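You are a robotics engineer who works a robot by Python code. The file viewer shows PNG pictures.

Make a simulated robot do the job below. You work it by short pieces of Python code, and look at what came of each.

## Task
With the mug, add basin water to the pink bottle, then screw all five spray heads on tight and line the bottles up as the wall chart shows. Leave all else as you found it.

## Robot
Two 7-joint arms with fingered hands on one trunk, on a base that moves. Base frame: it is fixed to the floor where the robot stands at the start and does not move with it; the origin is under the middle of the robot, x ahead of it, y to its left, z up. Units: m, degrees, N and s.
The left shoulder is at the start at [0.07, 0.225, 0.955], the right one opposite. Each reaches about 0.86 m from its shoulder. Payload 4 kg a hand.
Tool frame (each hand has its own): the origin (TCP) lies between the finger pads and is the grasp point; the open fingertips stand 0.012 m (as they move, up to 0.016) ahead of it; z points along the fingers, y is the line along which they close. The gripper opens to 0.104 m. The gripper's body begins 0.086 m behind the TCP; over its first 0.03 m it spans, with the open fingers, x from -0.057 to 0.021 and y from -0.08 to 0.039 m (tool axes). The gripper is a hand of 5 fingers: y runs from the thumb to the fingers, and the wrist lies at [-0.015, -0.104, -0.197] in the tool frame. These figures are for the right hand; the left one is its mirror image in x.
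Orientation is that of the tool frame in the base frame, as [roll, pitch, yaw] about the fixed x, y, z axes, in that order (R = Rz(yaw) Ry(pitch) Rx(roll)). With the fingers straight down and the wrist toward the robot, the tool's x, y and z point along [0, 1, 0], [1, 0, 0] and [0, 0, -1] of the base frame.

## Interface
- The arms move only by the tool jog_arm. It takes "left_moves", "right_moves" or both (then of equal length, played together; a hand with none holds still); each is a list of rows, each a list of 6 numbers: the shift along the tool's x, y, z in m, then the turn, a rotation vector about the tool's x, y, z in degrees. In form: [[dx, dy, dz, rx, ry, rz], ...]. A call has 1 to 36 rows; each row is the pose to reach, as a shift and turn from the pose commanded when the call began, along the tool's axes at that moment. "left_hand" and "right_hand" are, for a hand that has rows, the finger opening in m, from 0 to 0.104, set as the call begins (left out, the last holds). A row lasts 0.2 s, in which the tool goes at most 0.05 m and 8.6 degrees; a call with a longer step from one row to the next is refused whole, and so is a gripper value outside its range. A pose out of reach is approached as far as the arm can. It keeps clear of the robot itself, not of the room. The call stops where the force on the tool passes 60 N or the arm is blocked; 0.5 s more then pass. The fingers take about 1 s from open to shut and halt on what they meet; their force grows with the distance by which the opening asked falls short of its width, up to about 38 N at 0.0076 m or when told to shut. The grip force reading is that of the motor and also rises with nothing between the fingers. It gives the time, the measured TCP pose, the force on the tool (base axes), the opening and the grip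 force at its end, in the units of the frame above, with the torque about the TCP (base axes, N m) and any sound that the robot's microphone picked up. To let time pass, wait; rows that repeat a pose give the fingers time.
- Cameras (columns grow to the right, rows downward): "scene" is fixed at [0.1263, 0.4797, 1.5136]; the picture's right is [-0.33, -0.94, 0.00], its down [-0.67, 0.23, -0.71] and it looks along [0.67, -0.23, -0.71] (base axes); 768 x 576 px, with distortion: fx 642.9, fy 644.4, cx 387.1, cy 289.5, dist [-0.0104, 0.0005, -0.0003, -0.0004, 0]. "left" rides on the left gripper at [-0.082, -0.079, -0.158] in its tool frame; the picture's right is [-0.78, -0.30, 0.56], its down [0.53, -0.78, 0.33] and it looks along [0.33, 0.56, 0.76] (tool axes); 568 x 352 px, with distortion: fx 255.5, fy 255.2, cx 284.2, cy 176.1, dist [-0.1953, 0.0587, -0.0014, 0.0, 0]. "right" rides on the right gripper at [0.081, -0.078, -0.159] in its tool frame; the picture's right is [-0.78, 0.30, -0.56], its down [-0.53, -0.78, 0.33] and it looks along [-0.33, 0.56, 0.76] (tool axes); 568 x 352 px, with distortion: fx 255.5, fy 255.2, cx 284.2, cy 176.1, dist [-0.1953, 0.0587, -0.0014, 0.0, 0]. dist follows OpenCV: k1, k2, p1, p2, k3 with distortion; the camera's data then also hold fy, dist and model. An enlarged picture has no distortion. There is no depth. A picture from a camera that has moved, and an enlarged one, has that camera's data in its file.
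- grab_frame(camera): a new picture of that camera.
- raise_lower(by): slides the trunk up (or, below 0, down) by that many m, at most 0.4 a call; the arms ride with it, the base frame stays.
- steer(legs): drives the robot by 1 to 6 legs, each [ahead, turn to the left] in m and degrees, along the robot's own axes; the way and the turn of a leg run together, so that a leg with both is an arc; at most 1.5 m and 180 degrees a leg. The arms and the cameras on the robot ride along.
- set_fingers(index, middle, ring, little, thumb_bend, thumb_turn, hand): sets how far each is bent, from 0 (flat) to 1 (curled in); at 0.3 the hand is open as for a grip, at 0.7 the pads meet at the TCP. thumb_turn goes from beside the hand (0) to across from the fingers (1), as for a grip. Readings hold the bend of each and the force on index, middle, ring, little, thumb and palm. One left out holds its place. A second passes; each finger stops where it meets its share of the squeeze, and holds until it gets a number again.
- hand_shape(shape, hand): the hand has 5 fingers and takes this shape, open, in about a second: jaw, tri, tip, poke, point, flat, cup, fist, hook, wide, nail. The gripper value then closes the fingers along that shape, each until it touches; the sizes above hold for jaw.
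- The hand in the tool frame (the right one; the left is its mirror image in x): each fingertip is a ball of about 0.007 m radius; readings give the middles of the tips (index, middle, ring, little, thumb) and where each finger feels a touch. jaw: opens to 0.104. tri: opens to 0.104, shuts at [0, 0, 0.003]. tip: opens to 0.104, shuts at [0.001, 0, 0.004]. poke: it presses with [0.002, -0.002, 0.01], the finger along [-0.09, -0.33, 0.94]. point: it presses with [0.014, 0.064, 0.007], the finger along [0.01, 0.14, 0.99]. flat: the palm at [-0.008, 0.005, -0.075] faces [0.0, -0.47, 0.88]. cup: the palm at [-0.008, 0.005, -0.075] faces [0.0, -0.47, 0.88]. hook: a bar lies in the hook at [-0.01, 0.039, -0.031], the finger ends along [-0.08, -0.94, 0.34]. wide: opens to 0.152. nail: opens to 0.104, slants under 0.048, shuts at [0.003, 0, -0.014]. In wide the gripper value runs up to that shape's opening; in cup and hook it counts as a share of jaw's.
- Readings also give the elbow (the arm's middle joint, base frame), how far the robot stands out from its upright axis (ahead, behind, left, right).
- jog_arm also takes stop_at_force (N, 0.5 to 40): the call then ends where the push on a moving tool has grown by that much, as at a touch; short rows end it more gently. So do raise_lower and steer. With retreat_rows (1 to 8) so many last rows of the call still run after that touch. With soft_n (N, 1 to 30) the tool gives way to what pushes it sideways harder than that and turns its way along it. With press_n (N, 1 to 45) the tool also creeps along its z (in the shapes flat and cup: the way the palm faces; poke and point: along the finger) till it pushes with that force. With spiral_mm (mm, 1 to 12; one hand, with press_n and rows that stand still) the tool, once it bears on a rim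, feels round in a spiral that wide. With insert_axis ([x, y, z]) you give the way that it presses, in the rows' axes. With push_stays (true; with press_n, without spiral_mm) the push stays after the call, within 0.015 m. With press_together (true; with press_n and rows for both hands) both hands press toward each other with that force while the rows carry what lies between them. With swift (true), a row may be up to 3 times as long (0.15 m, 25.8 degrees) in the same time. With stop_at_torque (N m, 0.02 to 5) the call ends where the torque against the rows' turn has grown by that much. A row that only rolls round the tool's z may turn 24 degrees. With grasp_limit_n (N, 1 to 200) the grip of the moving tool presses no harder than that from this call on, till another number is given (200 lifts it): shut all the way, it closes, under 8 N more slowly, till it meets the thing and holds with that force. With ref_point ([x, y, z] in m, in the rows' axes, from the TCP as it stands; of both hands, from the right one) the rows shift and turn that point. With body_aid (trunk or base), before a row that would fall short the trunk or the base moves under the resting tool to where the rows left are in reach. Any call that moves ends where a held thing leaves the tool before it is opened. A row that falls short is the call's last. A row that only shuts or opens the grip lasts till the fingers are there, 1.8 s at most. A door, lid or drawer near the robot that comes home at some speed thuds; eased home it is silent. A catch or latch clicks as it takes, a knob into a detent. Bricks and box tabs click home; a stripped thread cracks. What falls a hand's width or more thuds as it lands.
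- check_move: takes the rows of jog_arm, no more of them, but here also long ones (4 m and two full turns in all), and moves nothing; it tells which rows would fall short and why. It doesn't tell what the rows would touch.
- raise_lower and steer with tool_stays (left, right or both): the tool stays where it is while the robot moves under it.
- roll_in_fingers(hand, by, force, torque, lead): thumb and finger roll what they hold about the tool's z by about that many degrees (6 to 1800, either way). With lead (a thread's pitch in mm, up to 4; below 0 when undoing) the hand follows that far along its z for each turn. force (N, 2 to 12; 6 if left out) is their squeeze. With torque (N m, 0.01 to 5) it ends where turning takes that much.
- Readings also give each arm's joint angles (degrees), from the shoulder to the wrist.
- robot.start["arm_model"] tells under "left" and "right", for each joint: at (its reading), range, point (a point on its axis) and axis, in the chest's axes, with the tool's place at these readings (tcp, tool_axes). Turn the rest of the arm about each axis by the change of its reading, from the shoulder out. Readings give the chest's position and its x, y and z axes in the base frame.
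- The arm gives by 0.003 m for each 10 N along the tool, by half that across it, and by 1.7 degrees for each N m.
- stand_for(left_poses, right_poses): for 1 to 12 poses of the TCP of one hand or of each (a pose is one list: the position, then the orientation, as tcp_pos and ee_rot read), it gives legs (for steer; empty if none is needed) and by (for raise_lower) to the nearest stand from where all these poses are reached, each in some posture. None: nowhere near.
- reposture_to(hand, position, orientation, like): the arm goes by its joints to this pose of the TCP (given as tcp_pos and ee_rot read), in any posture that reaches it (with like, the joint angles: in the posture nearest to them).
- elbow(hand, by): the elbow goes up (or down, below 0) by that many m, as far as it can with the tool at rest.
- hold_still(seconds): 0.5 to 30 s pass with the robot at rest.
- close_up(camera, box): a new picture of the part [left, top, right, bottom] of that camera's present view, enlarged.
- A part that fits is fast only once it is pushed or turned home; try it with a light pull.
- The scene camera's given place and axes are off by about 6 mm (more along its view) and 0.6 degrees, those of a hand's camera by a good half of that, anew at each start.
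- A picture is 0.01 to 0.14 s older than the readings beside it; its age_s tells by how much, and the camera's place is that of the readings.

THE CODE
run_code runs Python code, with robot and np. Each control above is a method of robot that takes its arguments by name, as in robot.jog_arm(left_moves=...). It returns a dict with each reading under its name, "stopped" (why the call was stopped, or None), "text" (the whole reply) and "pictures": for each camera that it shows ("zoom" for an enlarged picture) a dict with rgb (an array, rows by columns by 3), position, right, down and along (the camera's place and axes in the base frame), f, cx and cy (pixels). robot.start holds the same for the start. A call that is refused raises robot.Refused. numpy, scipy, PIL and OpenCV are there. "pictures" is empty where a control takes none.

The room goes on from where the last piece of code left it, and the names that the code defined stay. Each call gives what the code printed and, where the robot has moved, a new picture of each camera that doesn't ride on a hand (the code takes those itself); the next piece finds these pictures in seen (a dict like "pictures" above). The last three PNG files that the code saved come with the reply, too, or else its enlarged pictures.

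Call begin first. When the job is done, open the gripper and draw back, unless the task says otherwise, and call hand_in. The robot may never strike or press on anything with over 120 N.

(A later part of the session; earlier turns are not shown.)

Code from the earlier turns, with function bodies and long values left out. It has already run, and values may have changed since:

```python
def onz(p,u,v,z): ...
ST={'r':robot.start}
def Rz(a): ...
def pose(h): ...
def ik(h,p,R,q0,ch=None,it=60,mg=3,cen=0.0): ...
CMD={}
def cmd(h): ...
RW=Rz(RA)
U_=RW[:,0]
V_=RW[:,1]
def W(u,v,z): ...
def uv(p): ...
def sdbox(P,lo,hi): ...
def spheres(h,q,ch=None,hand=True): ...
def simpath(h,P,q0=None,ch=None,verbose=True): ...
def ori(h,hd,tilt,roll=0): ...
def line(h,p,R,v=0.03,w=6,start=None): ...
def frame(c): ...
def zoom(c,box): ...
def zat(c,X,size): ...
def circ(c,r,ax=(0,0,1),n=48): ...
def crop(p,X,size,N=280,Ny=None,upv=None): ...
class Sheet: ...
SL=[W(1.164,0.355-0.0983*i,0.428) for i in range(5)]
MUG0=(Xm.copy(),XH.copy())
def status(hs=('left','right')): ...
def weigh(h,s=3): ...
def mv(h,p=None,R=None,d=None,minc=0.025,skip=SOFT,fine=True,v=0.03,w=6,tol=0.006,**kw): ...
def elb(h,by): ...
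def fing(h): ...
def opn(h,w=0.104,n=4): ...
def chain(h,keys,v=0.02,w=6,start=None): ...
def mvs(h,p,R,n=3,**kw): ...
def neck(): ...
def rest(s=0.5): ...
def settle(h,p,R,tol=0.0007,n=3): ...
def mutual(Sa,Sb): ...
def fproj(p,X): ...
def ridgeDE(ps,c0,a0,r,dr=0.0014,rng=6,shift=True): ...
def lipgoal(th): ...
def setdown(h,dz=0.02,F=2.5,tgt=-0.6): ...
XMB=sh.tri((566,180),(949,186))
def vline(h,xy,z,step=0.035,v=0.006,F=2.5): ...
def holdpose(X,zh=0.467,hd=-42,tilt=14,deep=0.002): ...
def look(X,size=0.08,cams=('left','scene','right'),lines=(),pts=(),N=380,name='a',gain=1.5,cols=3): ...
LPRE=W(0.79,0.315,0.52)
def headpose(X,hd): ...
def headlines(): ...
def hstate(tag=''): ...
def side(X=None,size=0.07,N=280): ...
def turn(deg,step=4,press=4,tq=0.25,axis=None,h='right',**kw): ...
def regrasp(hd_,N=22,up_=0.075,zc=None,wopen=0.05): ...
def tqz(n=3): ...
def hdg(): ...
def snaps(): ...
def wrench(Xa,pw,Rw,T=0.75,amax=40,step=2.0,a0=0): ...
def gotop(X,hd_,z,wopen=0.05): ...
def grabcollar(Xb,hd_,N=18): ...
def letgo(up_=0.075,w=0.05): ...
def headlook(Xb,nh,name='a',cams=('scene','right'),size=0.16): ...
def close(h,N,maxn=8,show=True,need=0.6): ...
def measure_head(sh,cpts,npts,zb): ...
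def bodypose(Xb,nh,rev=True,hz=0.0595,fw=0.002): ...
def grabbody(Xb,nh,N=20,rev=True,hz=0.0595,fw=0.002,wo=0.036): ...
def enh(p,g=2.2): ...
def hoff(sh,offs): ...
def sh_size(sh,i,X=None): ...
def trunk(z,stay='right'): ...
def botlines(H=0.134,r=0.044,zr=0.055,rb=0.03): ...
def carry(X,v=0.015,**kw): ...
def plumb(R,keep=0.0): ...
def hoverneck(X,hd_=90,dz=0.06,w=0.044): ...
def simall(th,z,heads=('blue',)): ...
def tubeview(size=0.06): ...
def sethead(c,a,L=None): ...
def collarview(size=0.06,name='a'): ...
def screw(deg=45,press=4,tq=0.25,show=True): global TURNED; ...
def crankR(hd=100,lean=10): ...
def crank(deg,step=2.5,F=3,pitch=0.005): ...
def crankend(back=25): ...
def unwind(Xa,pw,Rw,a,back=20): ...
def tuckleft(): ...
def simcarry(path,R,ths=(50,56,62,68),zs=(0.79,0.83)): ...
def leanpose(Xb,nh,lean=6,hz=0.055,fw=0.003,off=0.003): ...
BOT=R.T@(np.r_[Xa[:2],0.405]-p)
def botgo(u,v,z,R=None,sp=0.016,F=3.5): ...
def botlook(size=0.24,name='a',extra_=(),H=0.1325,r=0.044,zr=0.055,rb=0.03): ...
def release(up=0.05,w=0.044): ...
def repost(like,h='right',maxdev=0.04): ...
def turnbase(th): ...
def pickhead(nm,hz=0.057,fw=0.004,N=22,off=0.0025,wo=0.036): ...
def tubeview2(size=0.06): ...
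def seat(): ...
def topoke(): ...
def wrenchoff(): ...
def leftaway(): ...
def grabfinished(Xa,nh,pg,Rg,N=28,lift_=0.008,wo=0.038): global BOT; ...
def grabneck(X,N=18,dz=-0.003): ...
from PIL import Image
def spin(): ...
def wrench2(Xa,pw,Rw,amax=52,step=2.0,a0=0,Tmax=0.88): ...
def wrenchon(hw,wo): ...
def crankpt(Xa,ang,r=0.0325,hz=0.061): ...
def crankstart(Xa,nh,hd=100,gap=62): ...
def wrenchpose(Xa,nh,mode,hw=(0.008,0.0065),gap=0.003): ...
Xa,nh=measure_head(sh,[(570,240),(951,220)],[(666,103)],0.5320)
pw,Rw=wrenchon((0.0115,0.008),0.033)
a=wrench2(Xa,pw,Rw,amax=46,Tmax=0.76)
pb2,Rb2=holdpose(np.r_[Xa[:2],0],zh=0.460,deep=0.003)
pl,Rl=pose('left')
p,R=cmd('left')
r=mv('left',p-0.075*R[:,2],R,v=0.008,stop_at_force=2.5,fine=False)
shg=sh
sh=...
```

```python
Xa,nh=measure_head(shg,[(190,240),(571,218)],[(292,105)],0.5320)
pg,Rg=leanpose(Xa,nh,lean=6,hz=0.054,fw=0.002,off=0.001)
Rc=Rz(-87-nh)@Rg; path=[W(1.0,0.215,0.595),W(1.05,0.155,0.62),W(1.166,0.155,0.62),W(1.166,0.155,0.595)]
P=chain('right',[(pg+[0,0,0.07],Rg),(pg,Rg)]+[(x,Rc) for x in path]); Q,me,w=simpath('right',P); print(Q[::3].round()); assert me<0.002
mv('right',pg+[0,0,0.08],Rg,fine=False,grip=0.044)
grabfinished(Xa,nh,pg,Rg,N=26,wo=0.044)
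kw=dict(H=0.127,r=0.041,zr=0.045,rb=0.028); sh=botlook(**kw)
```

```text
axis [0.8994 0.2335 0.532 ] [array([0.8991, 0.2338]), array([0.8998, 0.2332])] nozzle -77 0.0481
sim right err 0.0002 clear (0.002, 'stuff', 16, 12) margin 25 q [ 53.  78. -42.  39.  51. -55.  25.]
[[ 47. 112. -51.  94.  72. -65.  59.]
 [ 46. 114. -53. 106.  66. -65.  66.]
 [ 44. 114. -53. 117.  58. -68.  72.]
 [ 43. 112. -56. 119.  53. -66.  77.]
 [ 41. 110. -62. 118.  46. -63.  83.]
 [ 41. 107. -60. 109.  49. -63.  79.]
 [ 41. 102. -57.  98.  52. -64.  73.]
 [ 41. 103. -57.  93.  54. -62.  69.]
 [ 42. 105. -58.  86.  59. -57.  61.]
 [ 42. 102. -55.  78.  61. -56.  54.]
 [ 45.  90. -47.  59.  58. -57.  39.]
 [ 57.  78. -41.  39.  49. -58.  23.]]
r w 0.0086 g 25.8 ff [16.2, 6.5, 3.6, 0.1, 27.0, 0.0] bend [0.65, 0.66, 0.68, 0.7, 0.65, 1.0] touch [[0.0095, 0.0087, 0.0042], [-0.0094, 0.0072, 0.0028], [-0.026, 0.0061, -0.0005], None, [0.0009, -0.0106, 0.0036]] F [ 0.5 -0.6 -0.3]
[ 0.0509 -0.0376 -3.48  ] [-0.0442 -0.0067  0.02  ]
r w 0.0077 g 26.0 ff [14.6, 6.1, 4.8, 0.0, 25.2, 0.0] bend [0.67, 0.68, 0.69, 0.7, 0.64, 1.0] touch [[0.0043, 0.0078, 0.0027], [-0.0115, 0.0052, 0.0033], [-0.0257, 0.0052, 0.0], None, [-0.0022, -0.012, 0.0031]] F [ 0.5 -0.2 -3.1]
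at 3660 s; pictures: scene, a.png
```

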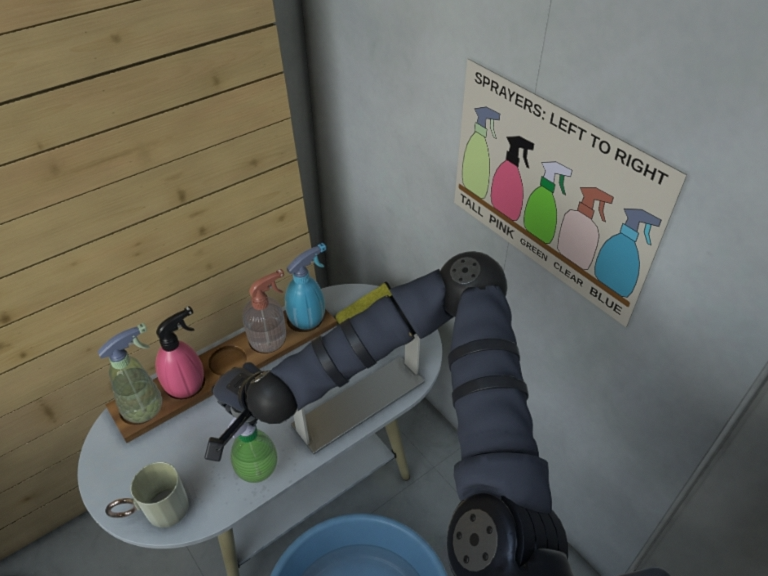

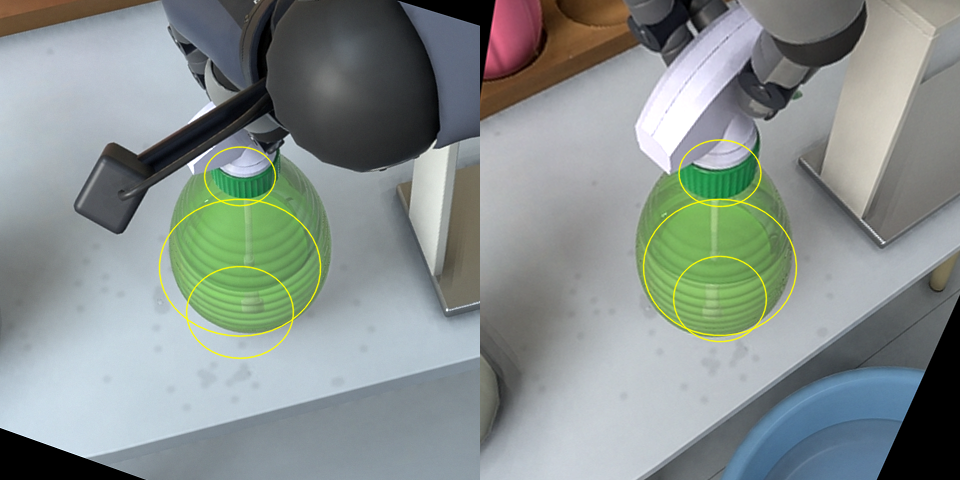

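```python
Rc=Rz(-9)@cmd('right')[1]
botgo(1.0,0.218,0.416,Rz(4)@Rc); botgo(1.04,0.165,0.44,Rc); botgo(1.075,0.156,0.44,Rc); rest(); fing('right')
sh=botlook(0.26,extra_=[circ(SL[2],0.04)],**kw)
```

```text
at [0.9984 0.2186 0.4152] F [ 0.1 -0.3 -3.5] w 0.0072 [17.2, 5.6, 2.7, 0.1, 26.0]
at [1.0409 0.1663 0.4384] F [-0.5  0.4 -3.4] w 0.0079 [18.4, 6.0, 2.4, 0.0, 27.5]
at [1.0765 0.1576 0.438 ] F [-0.1  0.  -3.1] w 0.0079 [18.4, 6.0, 2.2, 0.1, 27.4]
r w 0.0079 g 26.0 ff [18.4, 6.0, 2.4, 0.0, 27.5, 0.0] bend [0.67, 0.67, 0.69, 0.7, 0.64, 1.0] touch [[0.0106, 0.0077, 0.0034], [-0.01, 0.0059, 0.0031], [-0.0266, 0.0034, -0.0006], None, [0.0016, -0.0119, 0.003]] F [-0.6  0.1 -4.6]
at 3675 s; pictures: scene, a.png
```

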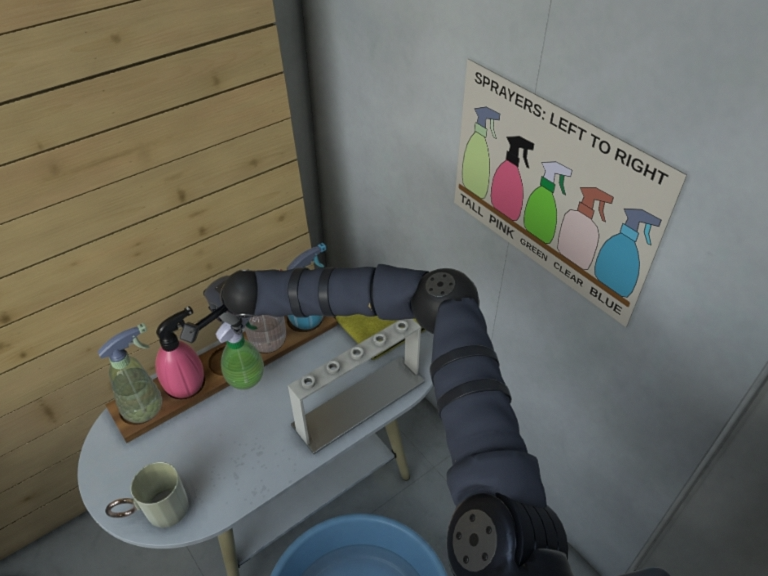

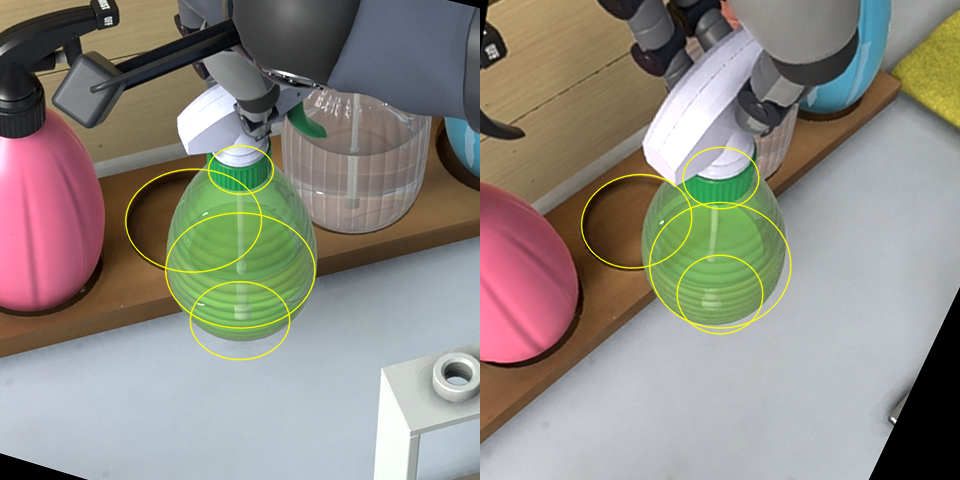

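```python
botgo(1.157,0.1545,0.438,sp=0.008,F=2.5); rest(); status(('right',))
sh=botlook(0.24,extra_=[circ(SL[2],0.04)],**kw)
```

```text
at [1.1546 0.1541 0.4387] F [-0.3 -0.1 -3.5] w 0.0078 [17.7, 5.8, 2.6, 0.1, 26.6]
r uv [1.1556 0.1518 0.6202] q [50, 82, -41, 46, 53, -58, 27] clr (0.108, 'wood', 16) F [ 0.9 -0.4 -4.2] M [-0.    0.06  0.01] w 0.0078 g 26.2
at 3683 s; pictures: scene, a.png
```

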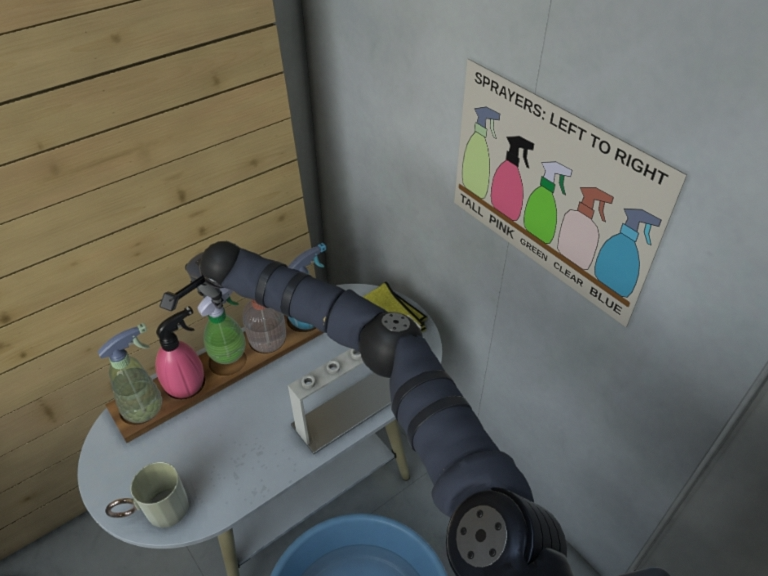

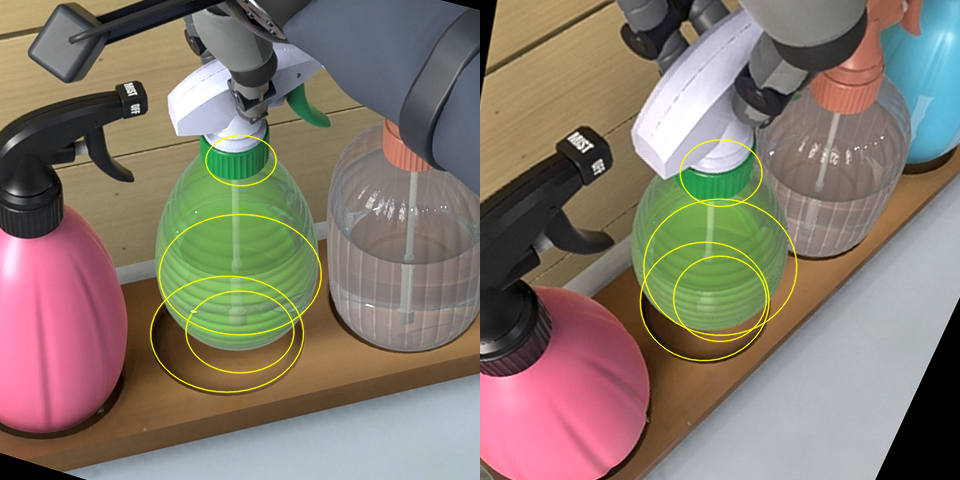

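```python
CMD.pop('right',None); mv('right',d=W(0.0,0.0025,-0.005),v=0.002,fine=False,stop_at_force=2.0,tol=0.01)
f=setdown('right',0.028,F=2.3); p,R=pose('right'); print(uv(p+R@BOT)); fing('right')
sh=botlook(0.24,extra_=[circ(SL[2],0.04)],**kw)
```

```text
>> stopped in row 14 (right hand): the force on the tool changed by as much as was asked; the commanded pose now lies on the row's line, as far along as the tool got
stopped: stopped in row 14 (right hand): the force on the tool changed by as mu
  z 0.5979 F [ 0.05  0.16 -2.79]
  z 0.5958 F [ 0.35  0.13 -0.05]
[1.1574 0.1574 0.4139]
r w 0.0076 g 26.2 ff [18.1, 5.9, 3.6, 0.1, 27.5, 0.0] bend [0.67, 0.68, 0.69, 0.7, 0.64, 1.0] touch [[0.0093, 0.0082, 0.0035], [-0.0095, 0.0057, 0.0027], [-0.0255, 0.0039, -0.0003], None, [0.0021, -0.0112, 0.0031]] F [ 0.1 -0.  -0.2]
at 3694 s; pictures: scene, a.png
```

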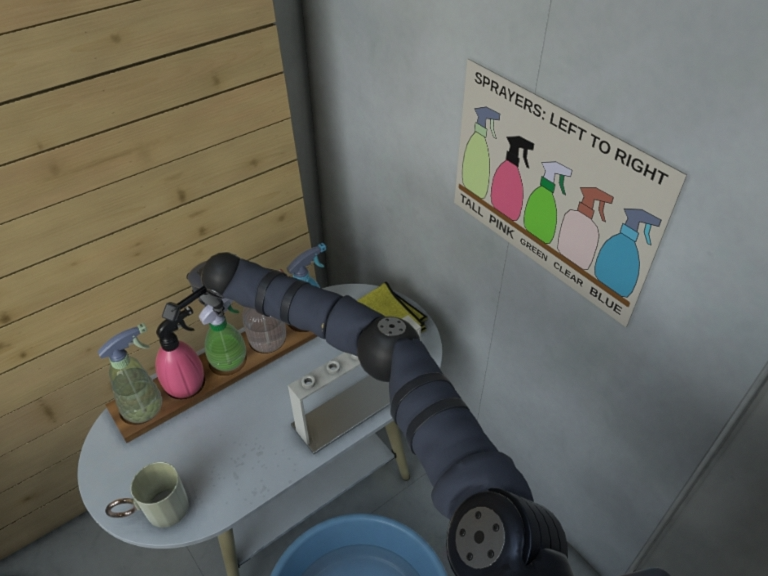

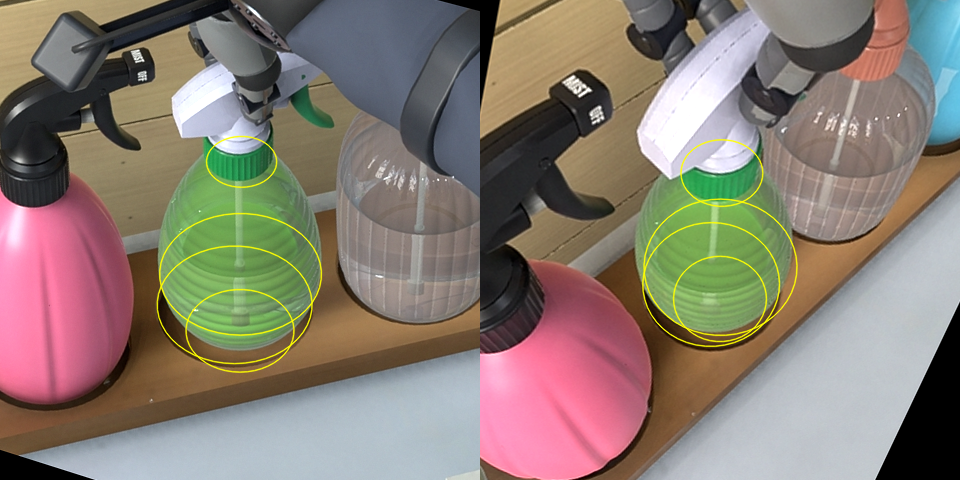

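```python
CMD.pop('right',None); r=mv('right',d=W(0.004,0,0),v=0.002,fine=False,stop_at_force=3,tol=0.01); print(uv(weigh('right',1)))
CMD.pop('right',None); opn('right',0.030,3); opn('right',0.046,3); rest(); CMD.pop('right',None)
r=mv('right',d=[0,0,0.065],v=0.008,stop_at_force=3,fine=False); assert not r['stopped']
mv('right',W(1.05,0.15,0.70),cmd('right')[1],fine=False); mv('right',W(0.93,0.15,0.71),ori('right',95,95),fine=False); rest(); status()
sh=look(SL[2]+[0,0,0.07],0.5,cams=('scene','right'),N=700,cols=2)
```

```text
[-0.161  -0.0423 -1.36  ]
l uv [0.4839 0.4669 0.4754] q [6, 6, -39, 111, 29, -57, 67] clr (0.099, 'shelf', 16) F [0.6 0.  0.7] M [ 0.01 -0.    0.  ] w 0.1016 g 0.0
r uv [0.9301 0.1503 0.7124] q [54, 122, -55, 107, 75, -70, 57] clr (0.175, 'wall', 6) F [-0.7 -0.2  0.2] M [-0.02 -0.    0.01] w 0.0446 g 0.0
at 3711 s; pictures: scene, a.png
```

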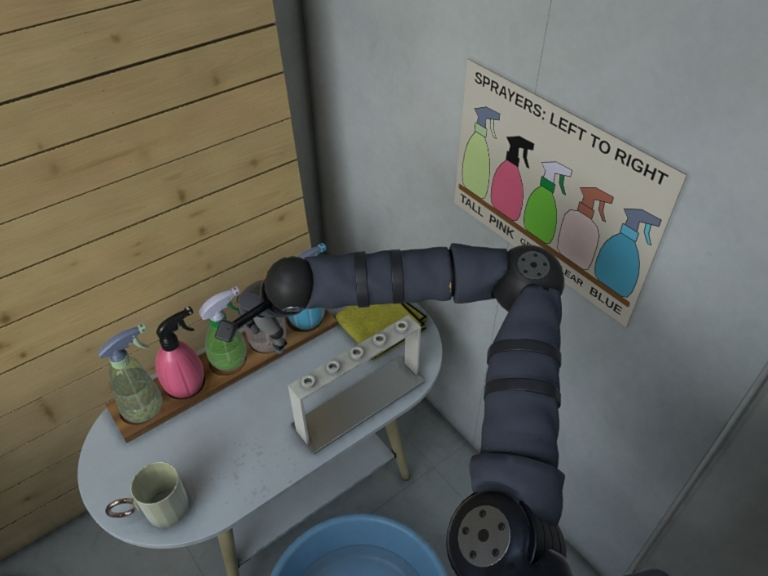

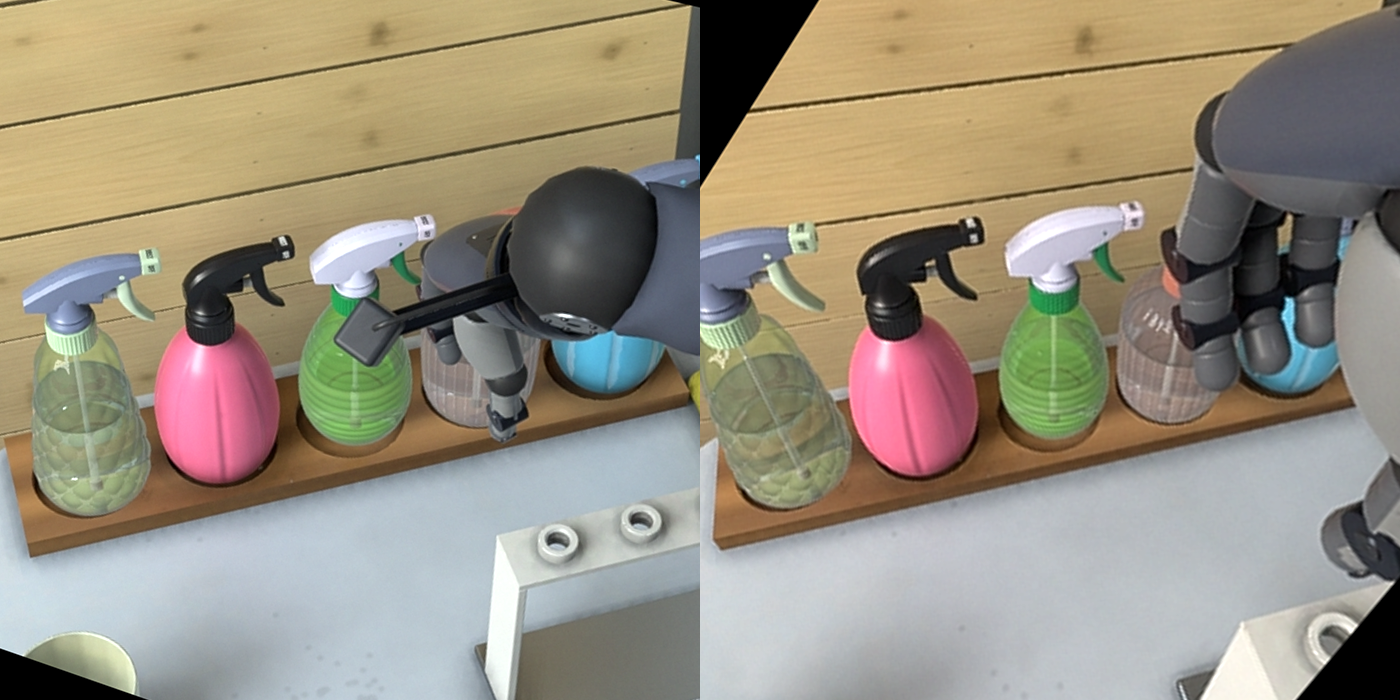

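```python
print(MUG0, uv(XMB)); XM=XMB.copy()
mvs('right',W(0.975,0.385,0.62),ori('right',70,90),2,grip=0.04); rest(); status(('right',))
hl=lambda X,a:np.array([X+r_*(RW@Rz(a)[:,0])+[0,0,-0.02] for r_ in (0.045,0.085)])
sh=look(XM+[0,0,-0.02],0.2,cams=('scene','right'),N=600,cols=2,lines=[circ(XM,0.043),hl(XM,68)])
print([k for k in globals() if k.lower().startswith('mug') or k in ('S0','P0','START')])
```

```text
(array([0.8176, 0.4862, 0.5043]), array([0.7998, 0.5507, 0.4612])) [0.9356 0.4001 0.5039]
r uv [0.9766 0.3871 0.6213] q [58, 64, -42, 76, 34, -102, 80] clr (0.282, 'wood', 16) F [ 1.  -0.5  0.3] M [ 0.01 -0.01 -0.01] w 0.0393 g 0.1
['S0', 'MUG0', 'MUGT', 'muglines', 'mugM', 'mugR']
at 3719 s; pictures: scene, a.png
```

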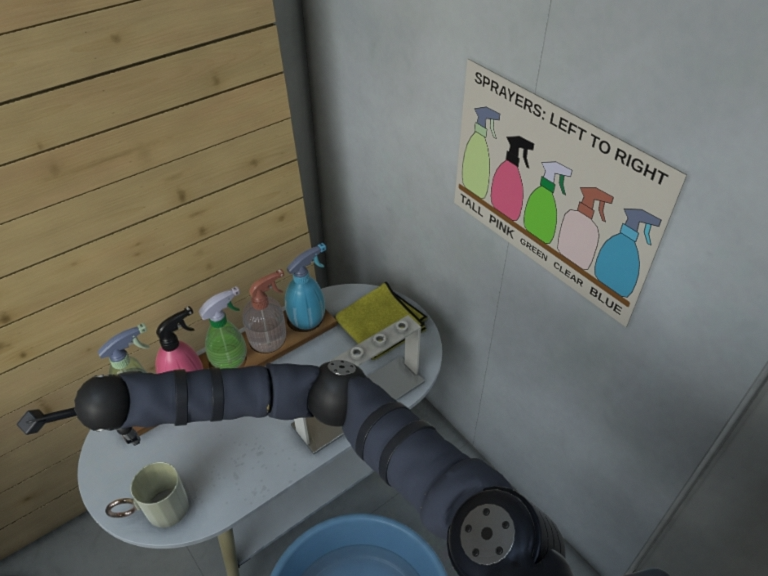

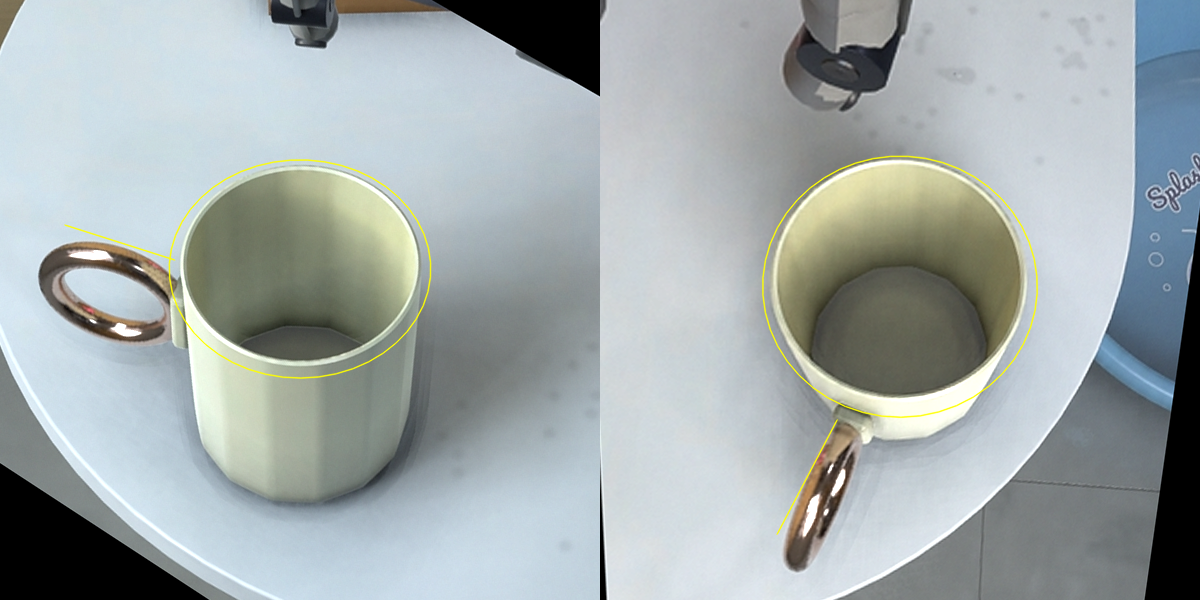

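```python
XM=sh.tri((300,265),(901,278)); XM=np.mean([onz(*sh.ob(*c),0.504) for c in ((300,265),(901,278))],0)
Hm=[onz(*sh.ob(*c),0.4612) for c in ((107,293),(823,497))]; ang=[np.degrees(np.arctan2(*uv(h_-XM)[1::-1])) for h_ in Hm]; print(uv(XM),ang,[np.linalg.norm((h_-XM)[:2]) for h_ in Hm])
a0_=np.degrees(np.arctan2(*uv(MUG0[1]-MUG0[0])[1::-1])); am=float(np.mean(ang)); print('goal',uv(MUG0[0]),a0_)
h0=87-(a0_-am); Rm=ori('right',h0,90); pm=np.r_[XM[:2],0.488]+0.0385*Rm[:,1]+0.003*Rm[:,0]+0.001*Rm[:,1]
Rt=Rz(a0_-am)@Rm; pt_=np.r_[MUG0[0][:2],0.488]+Rz(a0_-am)@(pm-np.r_[XM[:2],0.488])
P=chain('right',[(pm+[0,0,0.04],Rm),(pm,Rm),(pt_,Rt),(pt_+[0,0,0.1],Rt)]); Q,me,w=simpath('right',P); assert me<0.002; print(uv(pm),uv(pt_),h0)
mv('right',pm+[0,0,0.04],Rm,grip=0.032)
r=mv('right',pm,Rm,v=0.005,stop_at_force=2.0,fine=False); assert not r['stopped']; settle('right',pm,Rm,tol=0.001,n=2); fing('right')
sh=look(XM+[0,0,-0.01],0.18,cams=('scene','right'),N=500,cols=2,lines=[circ(XM,0.0395)])
```

```text
tri uv [0.9351 0.3998 0.5055] err mm [0.1 0.1]
[0.9356 0.3995 0.504 ] [np.float64(74.15032011195605), np.float64(72.38887948887957)] [np.float64(0.06841044893679013), np.float64(0.06816734013131369)]
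goal [0.9278 0.2098 0.5043] 87.45899842789588
sim right err 0.0002 clear (-0.097, 'stuff', 16, 11) margin 15 q [ 22. 112. -48. 100.  65. -52.  85.]
[0.9742 0.3907 0.488 ] [0.9674 0.2107 0.488 ] 72.81060137252193
r w 0.0324 g 0.1 ff [0.0, 0.1, 0.0, 0.0, 0.0, 0.1] bend [0.58, 0.58, 0.57, 0.57, 0.58, 1.0] touch None F [-0.8  0.5  0.2]
at 3732 s; pictures: scene, a.png
```

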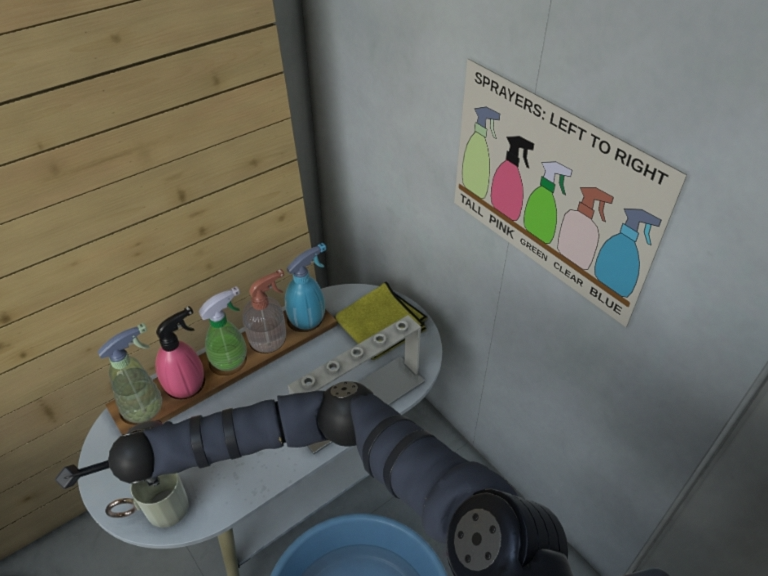

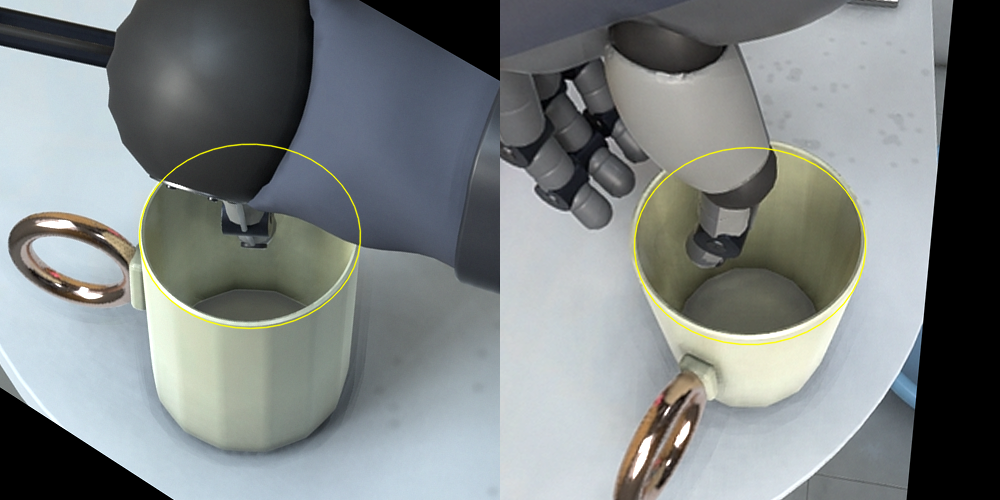

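```python
close('right',18); rest(); CMD.pop('right',None); p,R=pose('right'); print(uv(p),uv(weigh('right',1))); MC=R.T@(XM-p)
mv('right',d=[0,0,0.012],v=0.003,fine=False,tol=0.01); f=weigh('right',1.5); print(uv(f),uv(ST['r']['right_moment'])); fing('right')
def muglook(name='a'):
    p,R=pose('right'); c=p+R@MC; return look(c+[0,0,-0.04],0.22,cams=('scene','right'),N=500,cols=2,lines=[circ(c,0.0395),circ(c-[0,0,0.099],0.033)],name=name)
sh=muglook()
```

```text
r w 0.0 g 18.0 ff [10.0, 6.6, 0.1, 0.0, 16.4, 0.0] bend [0.7, 0.7, 0.71, 0.72, 0.7, 1.0] touch [[0.0051, 0.0028, 0.0034], [-0.0114, 0.0007, 0.004], None, None, [-0.0016, 0.0001, 0.0028]] F [-0.1  0.3  0.4]
[0.9744 0.3904 0.4886] [ 0.1196 -0.3438  0.2   ]
[-0.0093 -0.0285 -0.93  ] [-0.019   0.0062 -0.01  ]
r w 0.0 g 17.8 ff [8.4, 8.6, 0.0, 0.0, 17.0, 0.0] bend [0.7, 0.71, 0.71, 0.72, 0.7, 1.0] touch [[0.0061, 0.0032, 0.0046], [-0.0089, -0.0002, 0.0038], None, None, [-0.0011, -0.0012, 0.0032]] F [-0.9 -0.1 -0.2]
at 3744 s; pictures: scene, a.png
```

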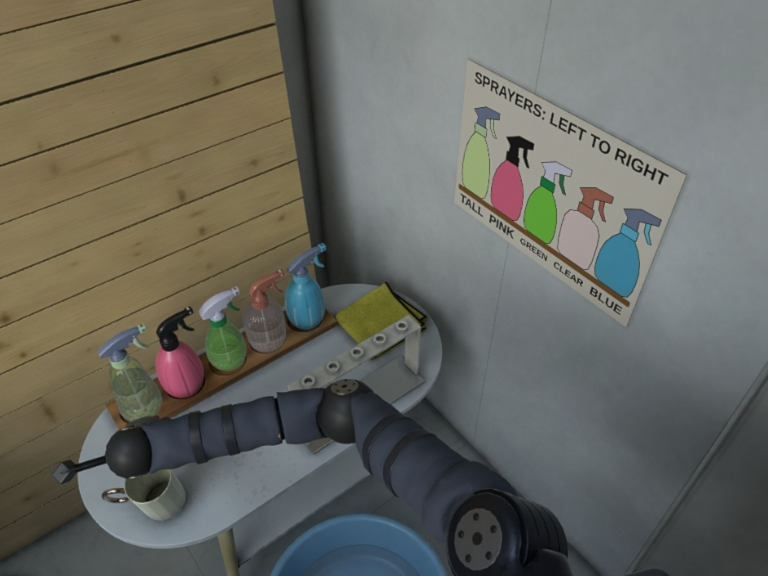

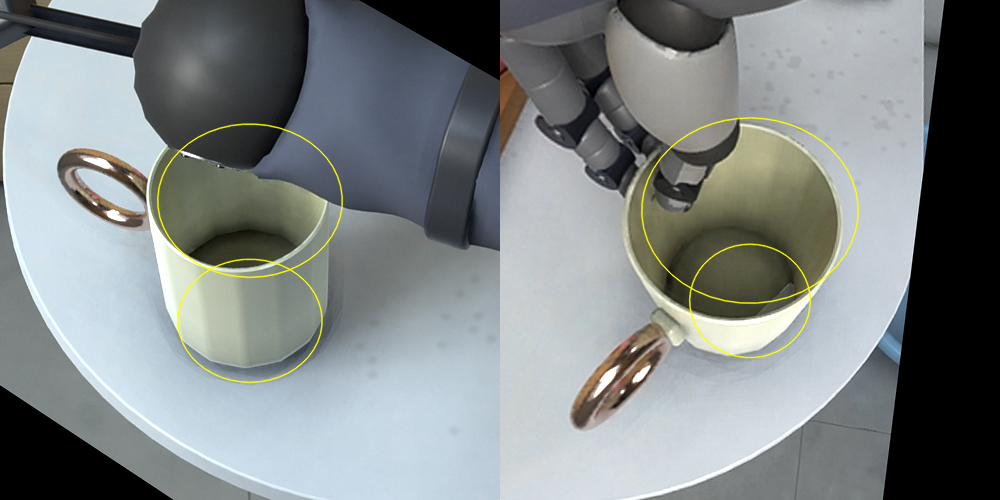

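```python
p,R=pose('right'); zr=0.504+(p[2]-0.4886)
c=np.mean([onz(*sh.ob(*k),zr) for k in ((238,195),(733,222))],0); Hm=[onz(*sh.ob(*k),zr-0.043) for k in ((103,188),(622,378))]
ang=[np.degrees(np.arctan2(*uv(h_-c)[1::-1])) for h_ in Hm]; print(uv(c),ang); am=float(np.mean(ang)); MC=R.T@(c-p)
Rt=Rz(a0_-am)@R; tgt=np.r_[MUG0[0][:2],zr]; pt_=tgt-Rt@MC; print(uv(pt_),np.degrees(np.arctan2(*uv(Rt[:,0])[1::-1])))
S=spheres('right',ik('right',pt_,Rt,simpath('right',line('right',pt_,Rt))[0][-1])[0]); Pp=uv(S[:,:3]); print((sdbox(Pp,[0.885,-0.15,0.4],[0.935,0.135,0.578])-S[:,3]).round(3))
mid=(p+pt_)/2+0.01*U_
r=mv('right',mid,Rz((a0_-am)/2)@R,v=0.012,w=3,fine=False,stop_at_force=2.5); assert not r['stopped']
r=mv('right',pt_+0.02*V_,Rt,v=0.01,w=3,fine=False,stop_at_force=2.5); assert not r['stopped']
rest(); fing('right'); sh=muglook()
```

```text
[0.9397 0.4084 0.517 ] [np.float64(60.41140187387826), np.float64(55.92205512362187)]
[0.9669 0.2129 0.5016] 102.09226992914581
sim right err 0.0001 clear (-0.085, 'stuff', 16, 0) margin 30 q [ 16. 106. -55.  96.  56. -33.  82.]
[0.461 0.425 0.392 0.362 0.336 0.315 0.3   0.271 0.237 0.203 0.17  0.137 0.106 0.081 0.048 0.025 0.036 0.139 0.119]
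r w 0.0 g 17.7 ff [10.0, 7.3, 0.0, 0.0, 16.5, 0.0] bend [0.7, 0.71, 0.71, 0.72, 0.7, 1.0] touch [[0.0054, 0.0023, 0.0043], [-0.0096, -0.0012, 0.0042], None, None, [-0.0008, -0.002, 0.0036]] F [-0.1  0.3 -1.4]
at 3755 s; pictures: scene, a.png
```

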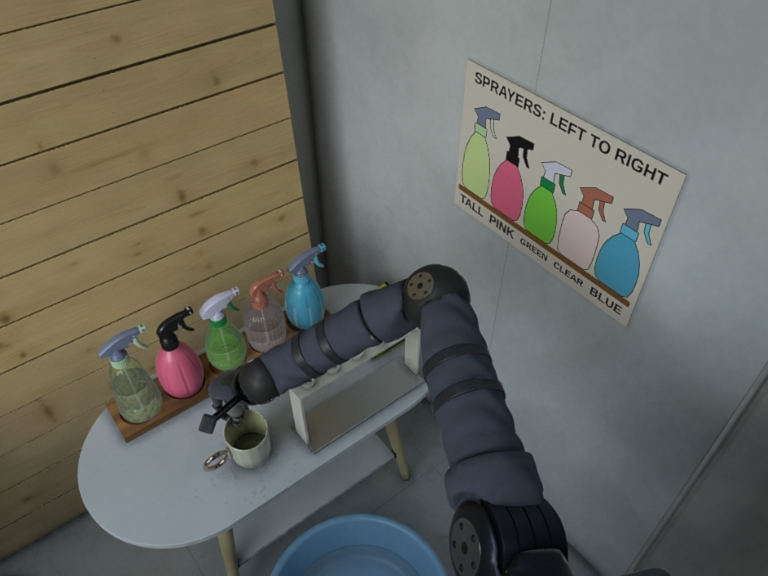

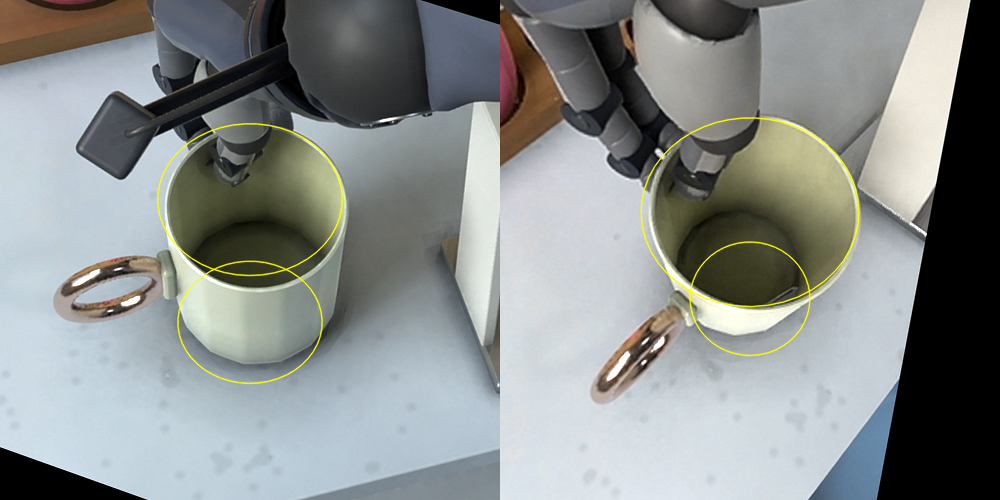

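```python
r=mv('right',pt_+0.003*V_-0.002*U_,Rt,v=0.005,fine=False,stop_at_force=2.0); assert not r['stopped']
r=mv('right',d=[0,0,-0.016],v=0.0015,stop_at_force=1.8,fine=False,tol=0.05); f=weigh('right',1.5); print(uv(pose('right')[0]),uv(f),uv(ST['r']['right_moment']))
sh=muglook()
```

```text
>> stopped in row 14 (right hand): the force on the tool changed by as much as was asked; the commanded pose now lies on the row's line, as far along as the tool got
stopped: stopped in row 14 (right hand): the force on the tool changed by as mu
[0.9644 0.217  0.4912] [-0.2012  0.2546  0.1   ] [-0.0064  0.0126 -0.01  ]
at 3766 s; pictures: scene, a.png
```

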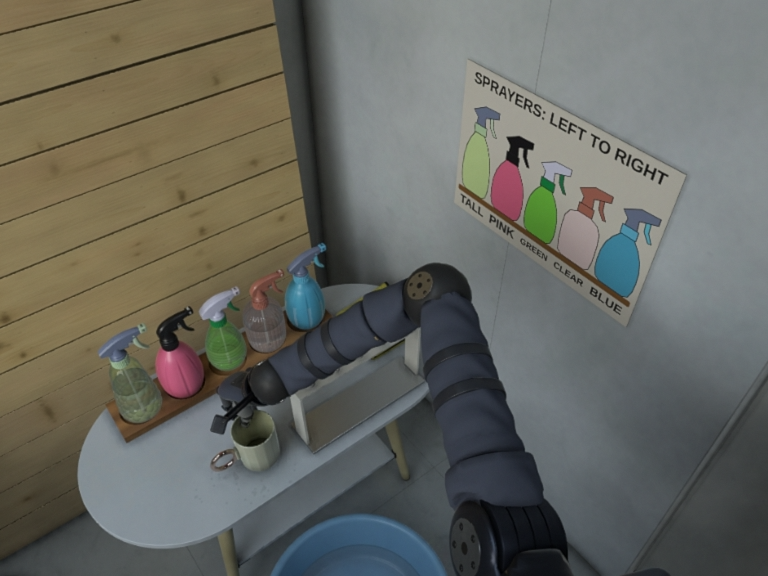

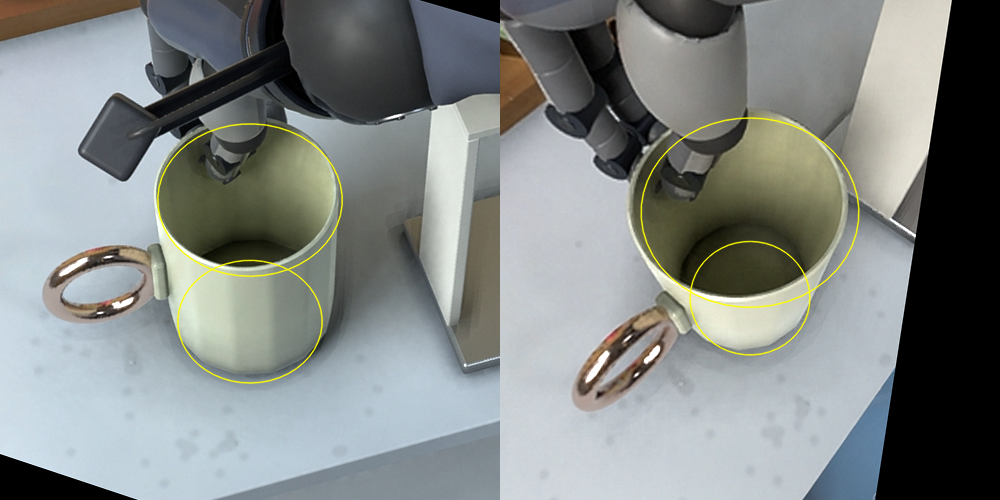

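```python
CMD.pop('right',None); opn('right',0.014,3); opn('right',0.03,3); rest(); CMD.pop('right',None)
r=mv('right',d=[0,0,0.05],v=0.006,stop_at_force=2,fine=False); assert not r['stopped']
mv('right',d=[0,0,0.14],fine=False); rest(); status(('right',))
mv('right',W(0.90,0.02,0.70),ori('right',105,90),fine=False); rest(); status()
p0=robot.start['pictures']['scene']; f_=frame('scene')
im=np.hstack([np.array(p0['rgb'])[230:576,50:470],np.array(f_['rgb'])[230:576,50:470]]); Image.fromarray(im.astype(np.uint8)).resize((1512,623),Image.LANCZOS).save('c.png')
sh=look(MUG0[0]+[0,0,-0.03],0.22,cams=('scene','right'),N=500,cols=2,lines=[circ(MUG0[0],0.0395)],pts=[MUG0[1]])
```

```text
r uv [0.965  0.2182 0.6821] q [25, 121, -44, 98, 85, -47, 56] clr (0.237, 'wall', 6) F [-0.5 -1.3  0.4] M [ 0.02  0.02 -0.03] w 0.0302 g 0.0
l uv [0.4838 0.4668 0.4754] q [6, 6, -40, 111, 29, -57, 67] clr (0.1, 'shelf', 16) F [ 0.3 -0.1  0.3] M [ 0.01 -0.03  0.01] w 0.1016 g 0.1
r uv [0.9018 0.0197 0.7016] q [55, 144, -76, 106, 104, -40, 19] clr (0.131, 'wall', 6) F [ 0.4 -0.1 -0.5] M [0.02 0.02 0.01] w 0.0302 g 0.1
at 3782 s; pictures: scene, c.png, a.png
```

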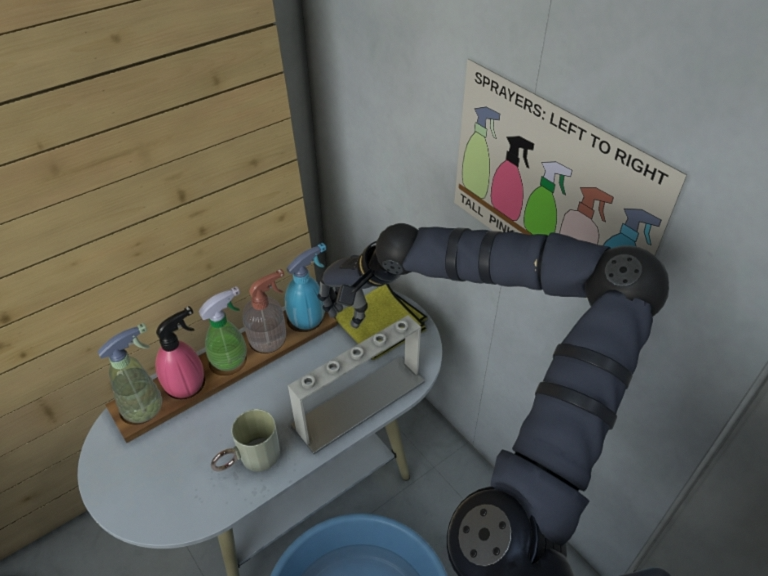

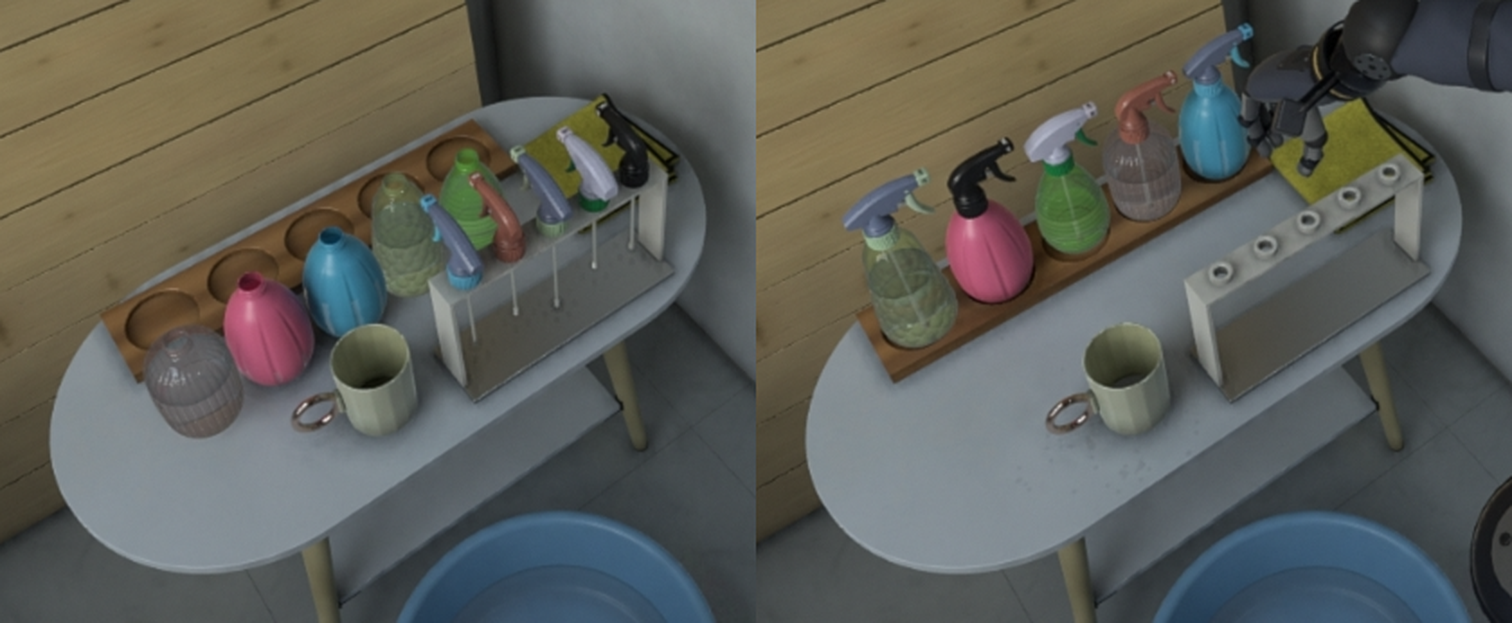

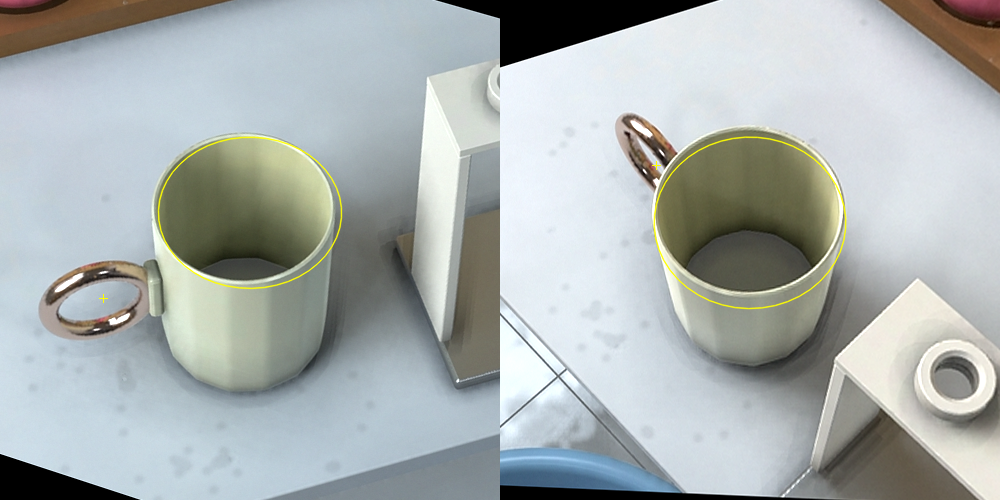

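```python
mv('right',W(0.89,0.15,0.72),ori('right',100,85),fine=False,grip=0.104); status(('right',))
P=chain('right',[(W(0.74,0.27,0.72),ori('right',100,60))]); Q,me,w=simpath('right',P)
if me<0.002 and w[0]>0.03: mvs('right',W(0.74,0.27,0.72),ori('right',100,60),3)
rest(5); status()
z_=zoom('scene',[70,225,370,450]); Image.fromarray(z_['rgb']).save('c.png')
sh=Sheet([zat('scene',s+[0,0,0.08],0.4) for s in SL],SL[2]+[0,0,0.09],0.56,N=300,cols=5,name='b') if False else None
ims=[crop(zat('scene',s+[0,0,0.09],0.36),s+[0,0,0.09],0.22,420)['rgb'][:,85:335] for s in SL]
Image.fromarray(np.clip(np.hstack(ims)*1.5,0,255).astype(np.uint8)).save('a.png')
```

```text
r uv [0.8926 0.1509 0.7198] q [46, 136, -58, 114, 91, -47, 53] clr (0.164, 'wall', 6) F [ 0.3  0.7 -0.7] M [-0.01  0.03 -0.01] w 0.1013 g 0.0
sim right err 0.0090 clear (0.131, 'stuff', 16, 2) margin 3 q [ 57. 138. -58. 141.  81. -39.  90.]
l uv [0.4839 0.4669 0.4754] q [6, 6, -40, 111, 29, -57, 67] clr (0.1, 'shelf', 16) F [0.4 1.6 0.1] M [ 0.03  0.01 -0.03] w 0.1016 g 0.0
r uv [0.8928 0.1509 0.7201] q [46, 136, -58, 113, 91, -47, 53] clr (0.164, 'wall', 6) F [-0.5  0.3  0.1] M [ 0.   -0.03 -0.02] w 0.1013 g 0.1
at 3793 s; pictures: scene, c.png, a.png
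```

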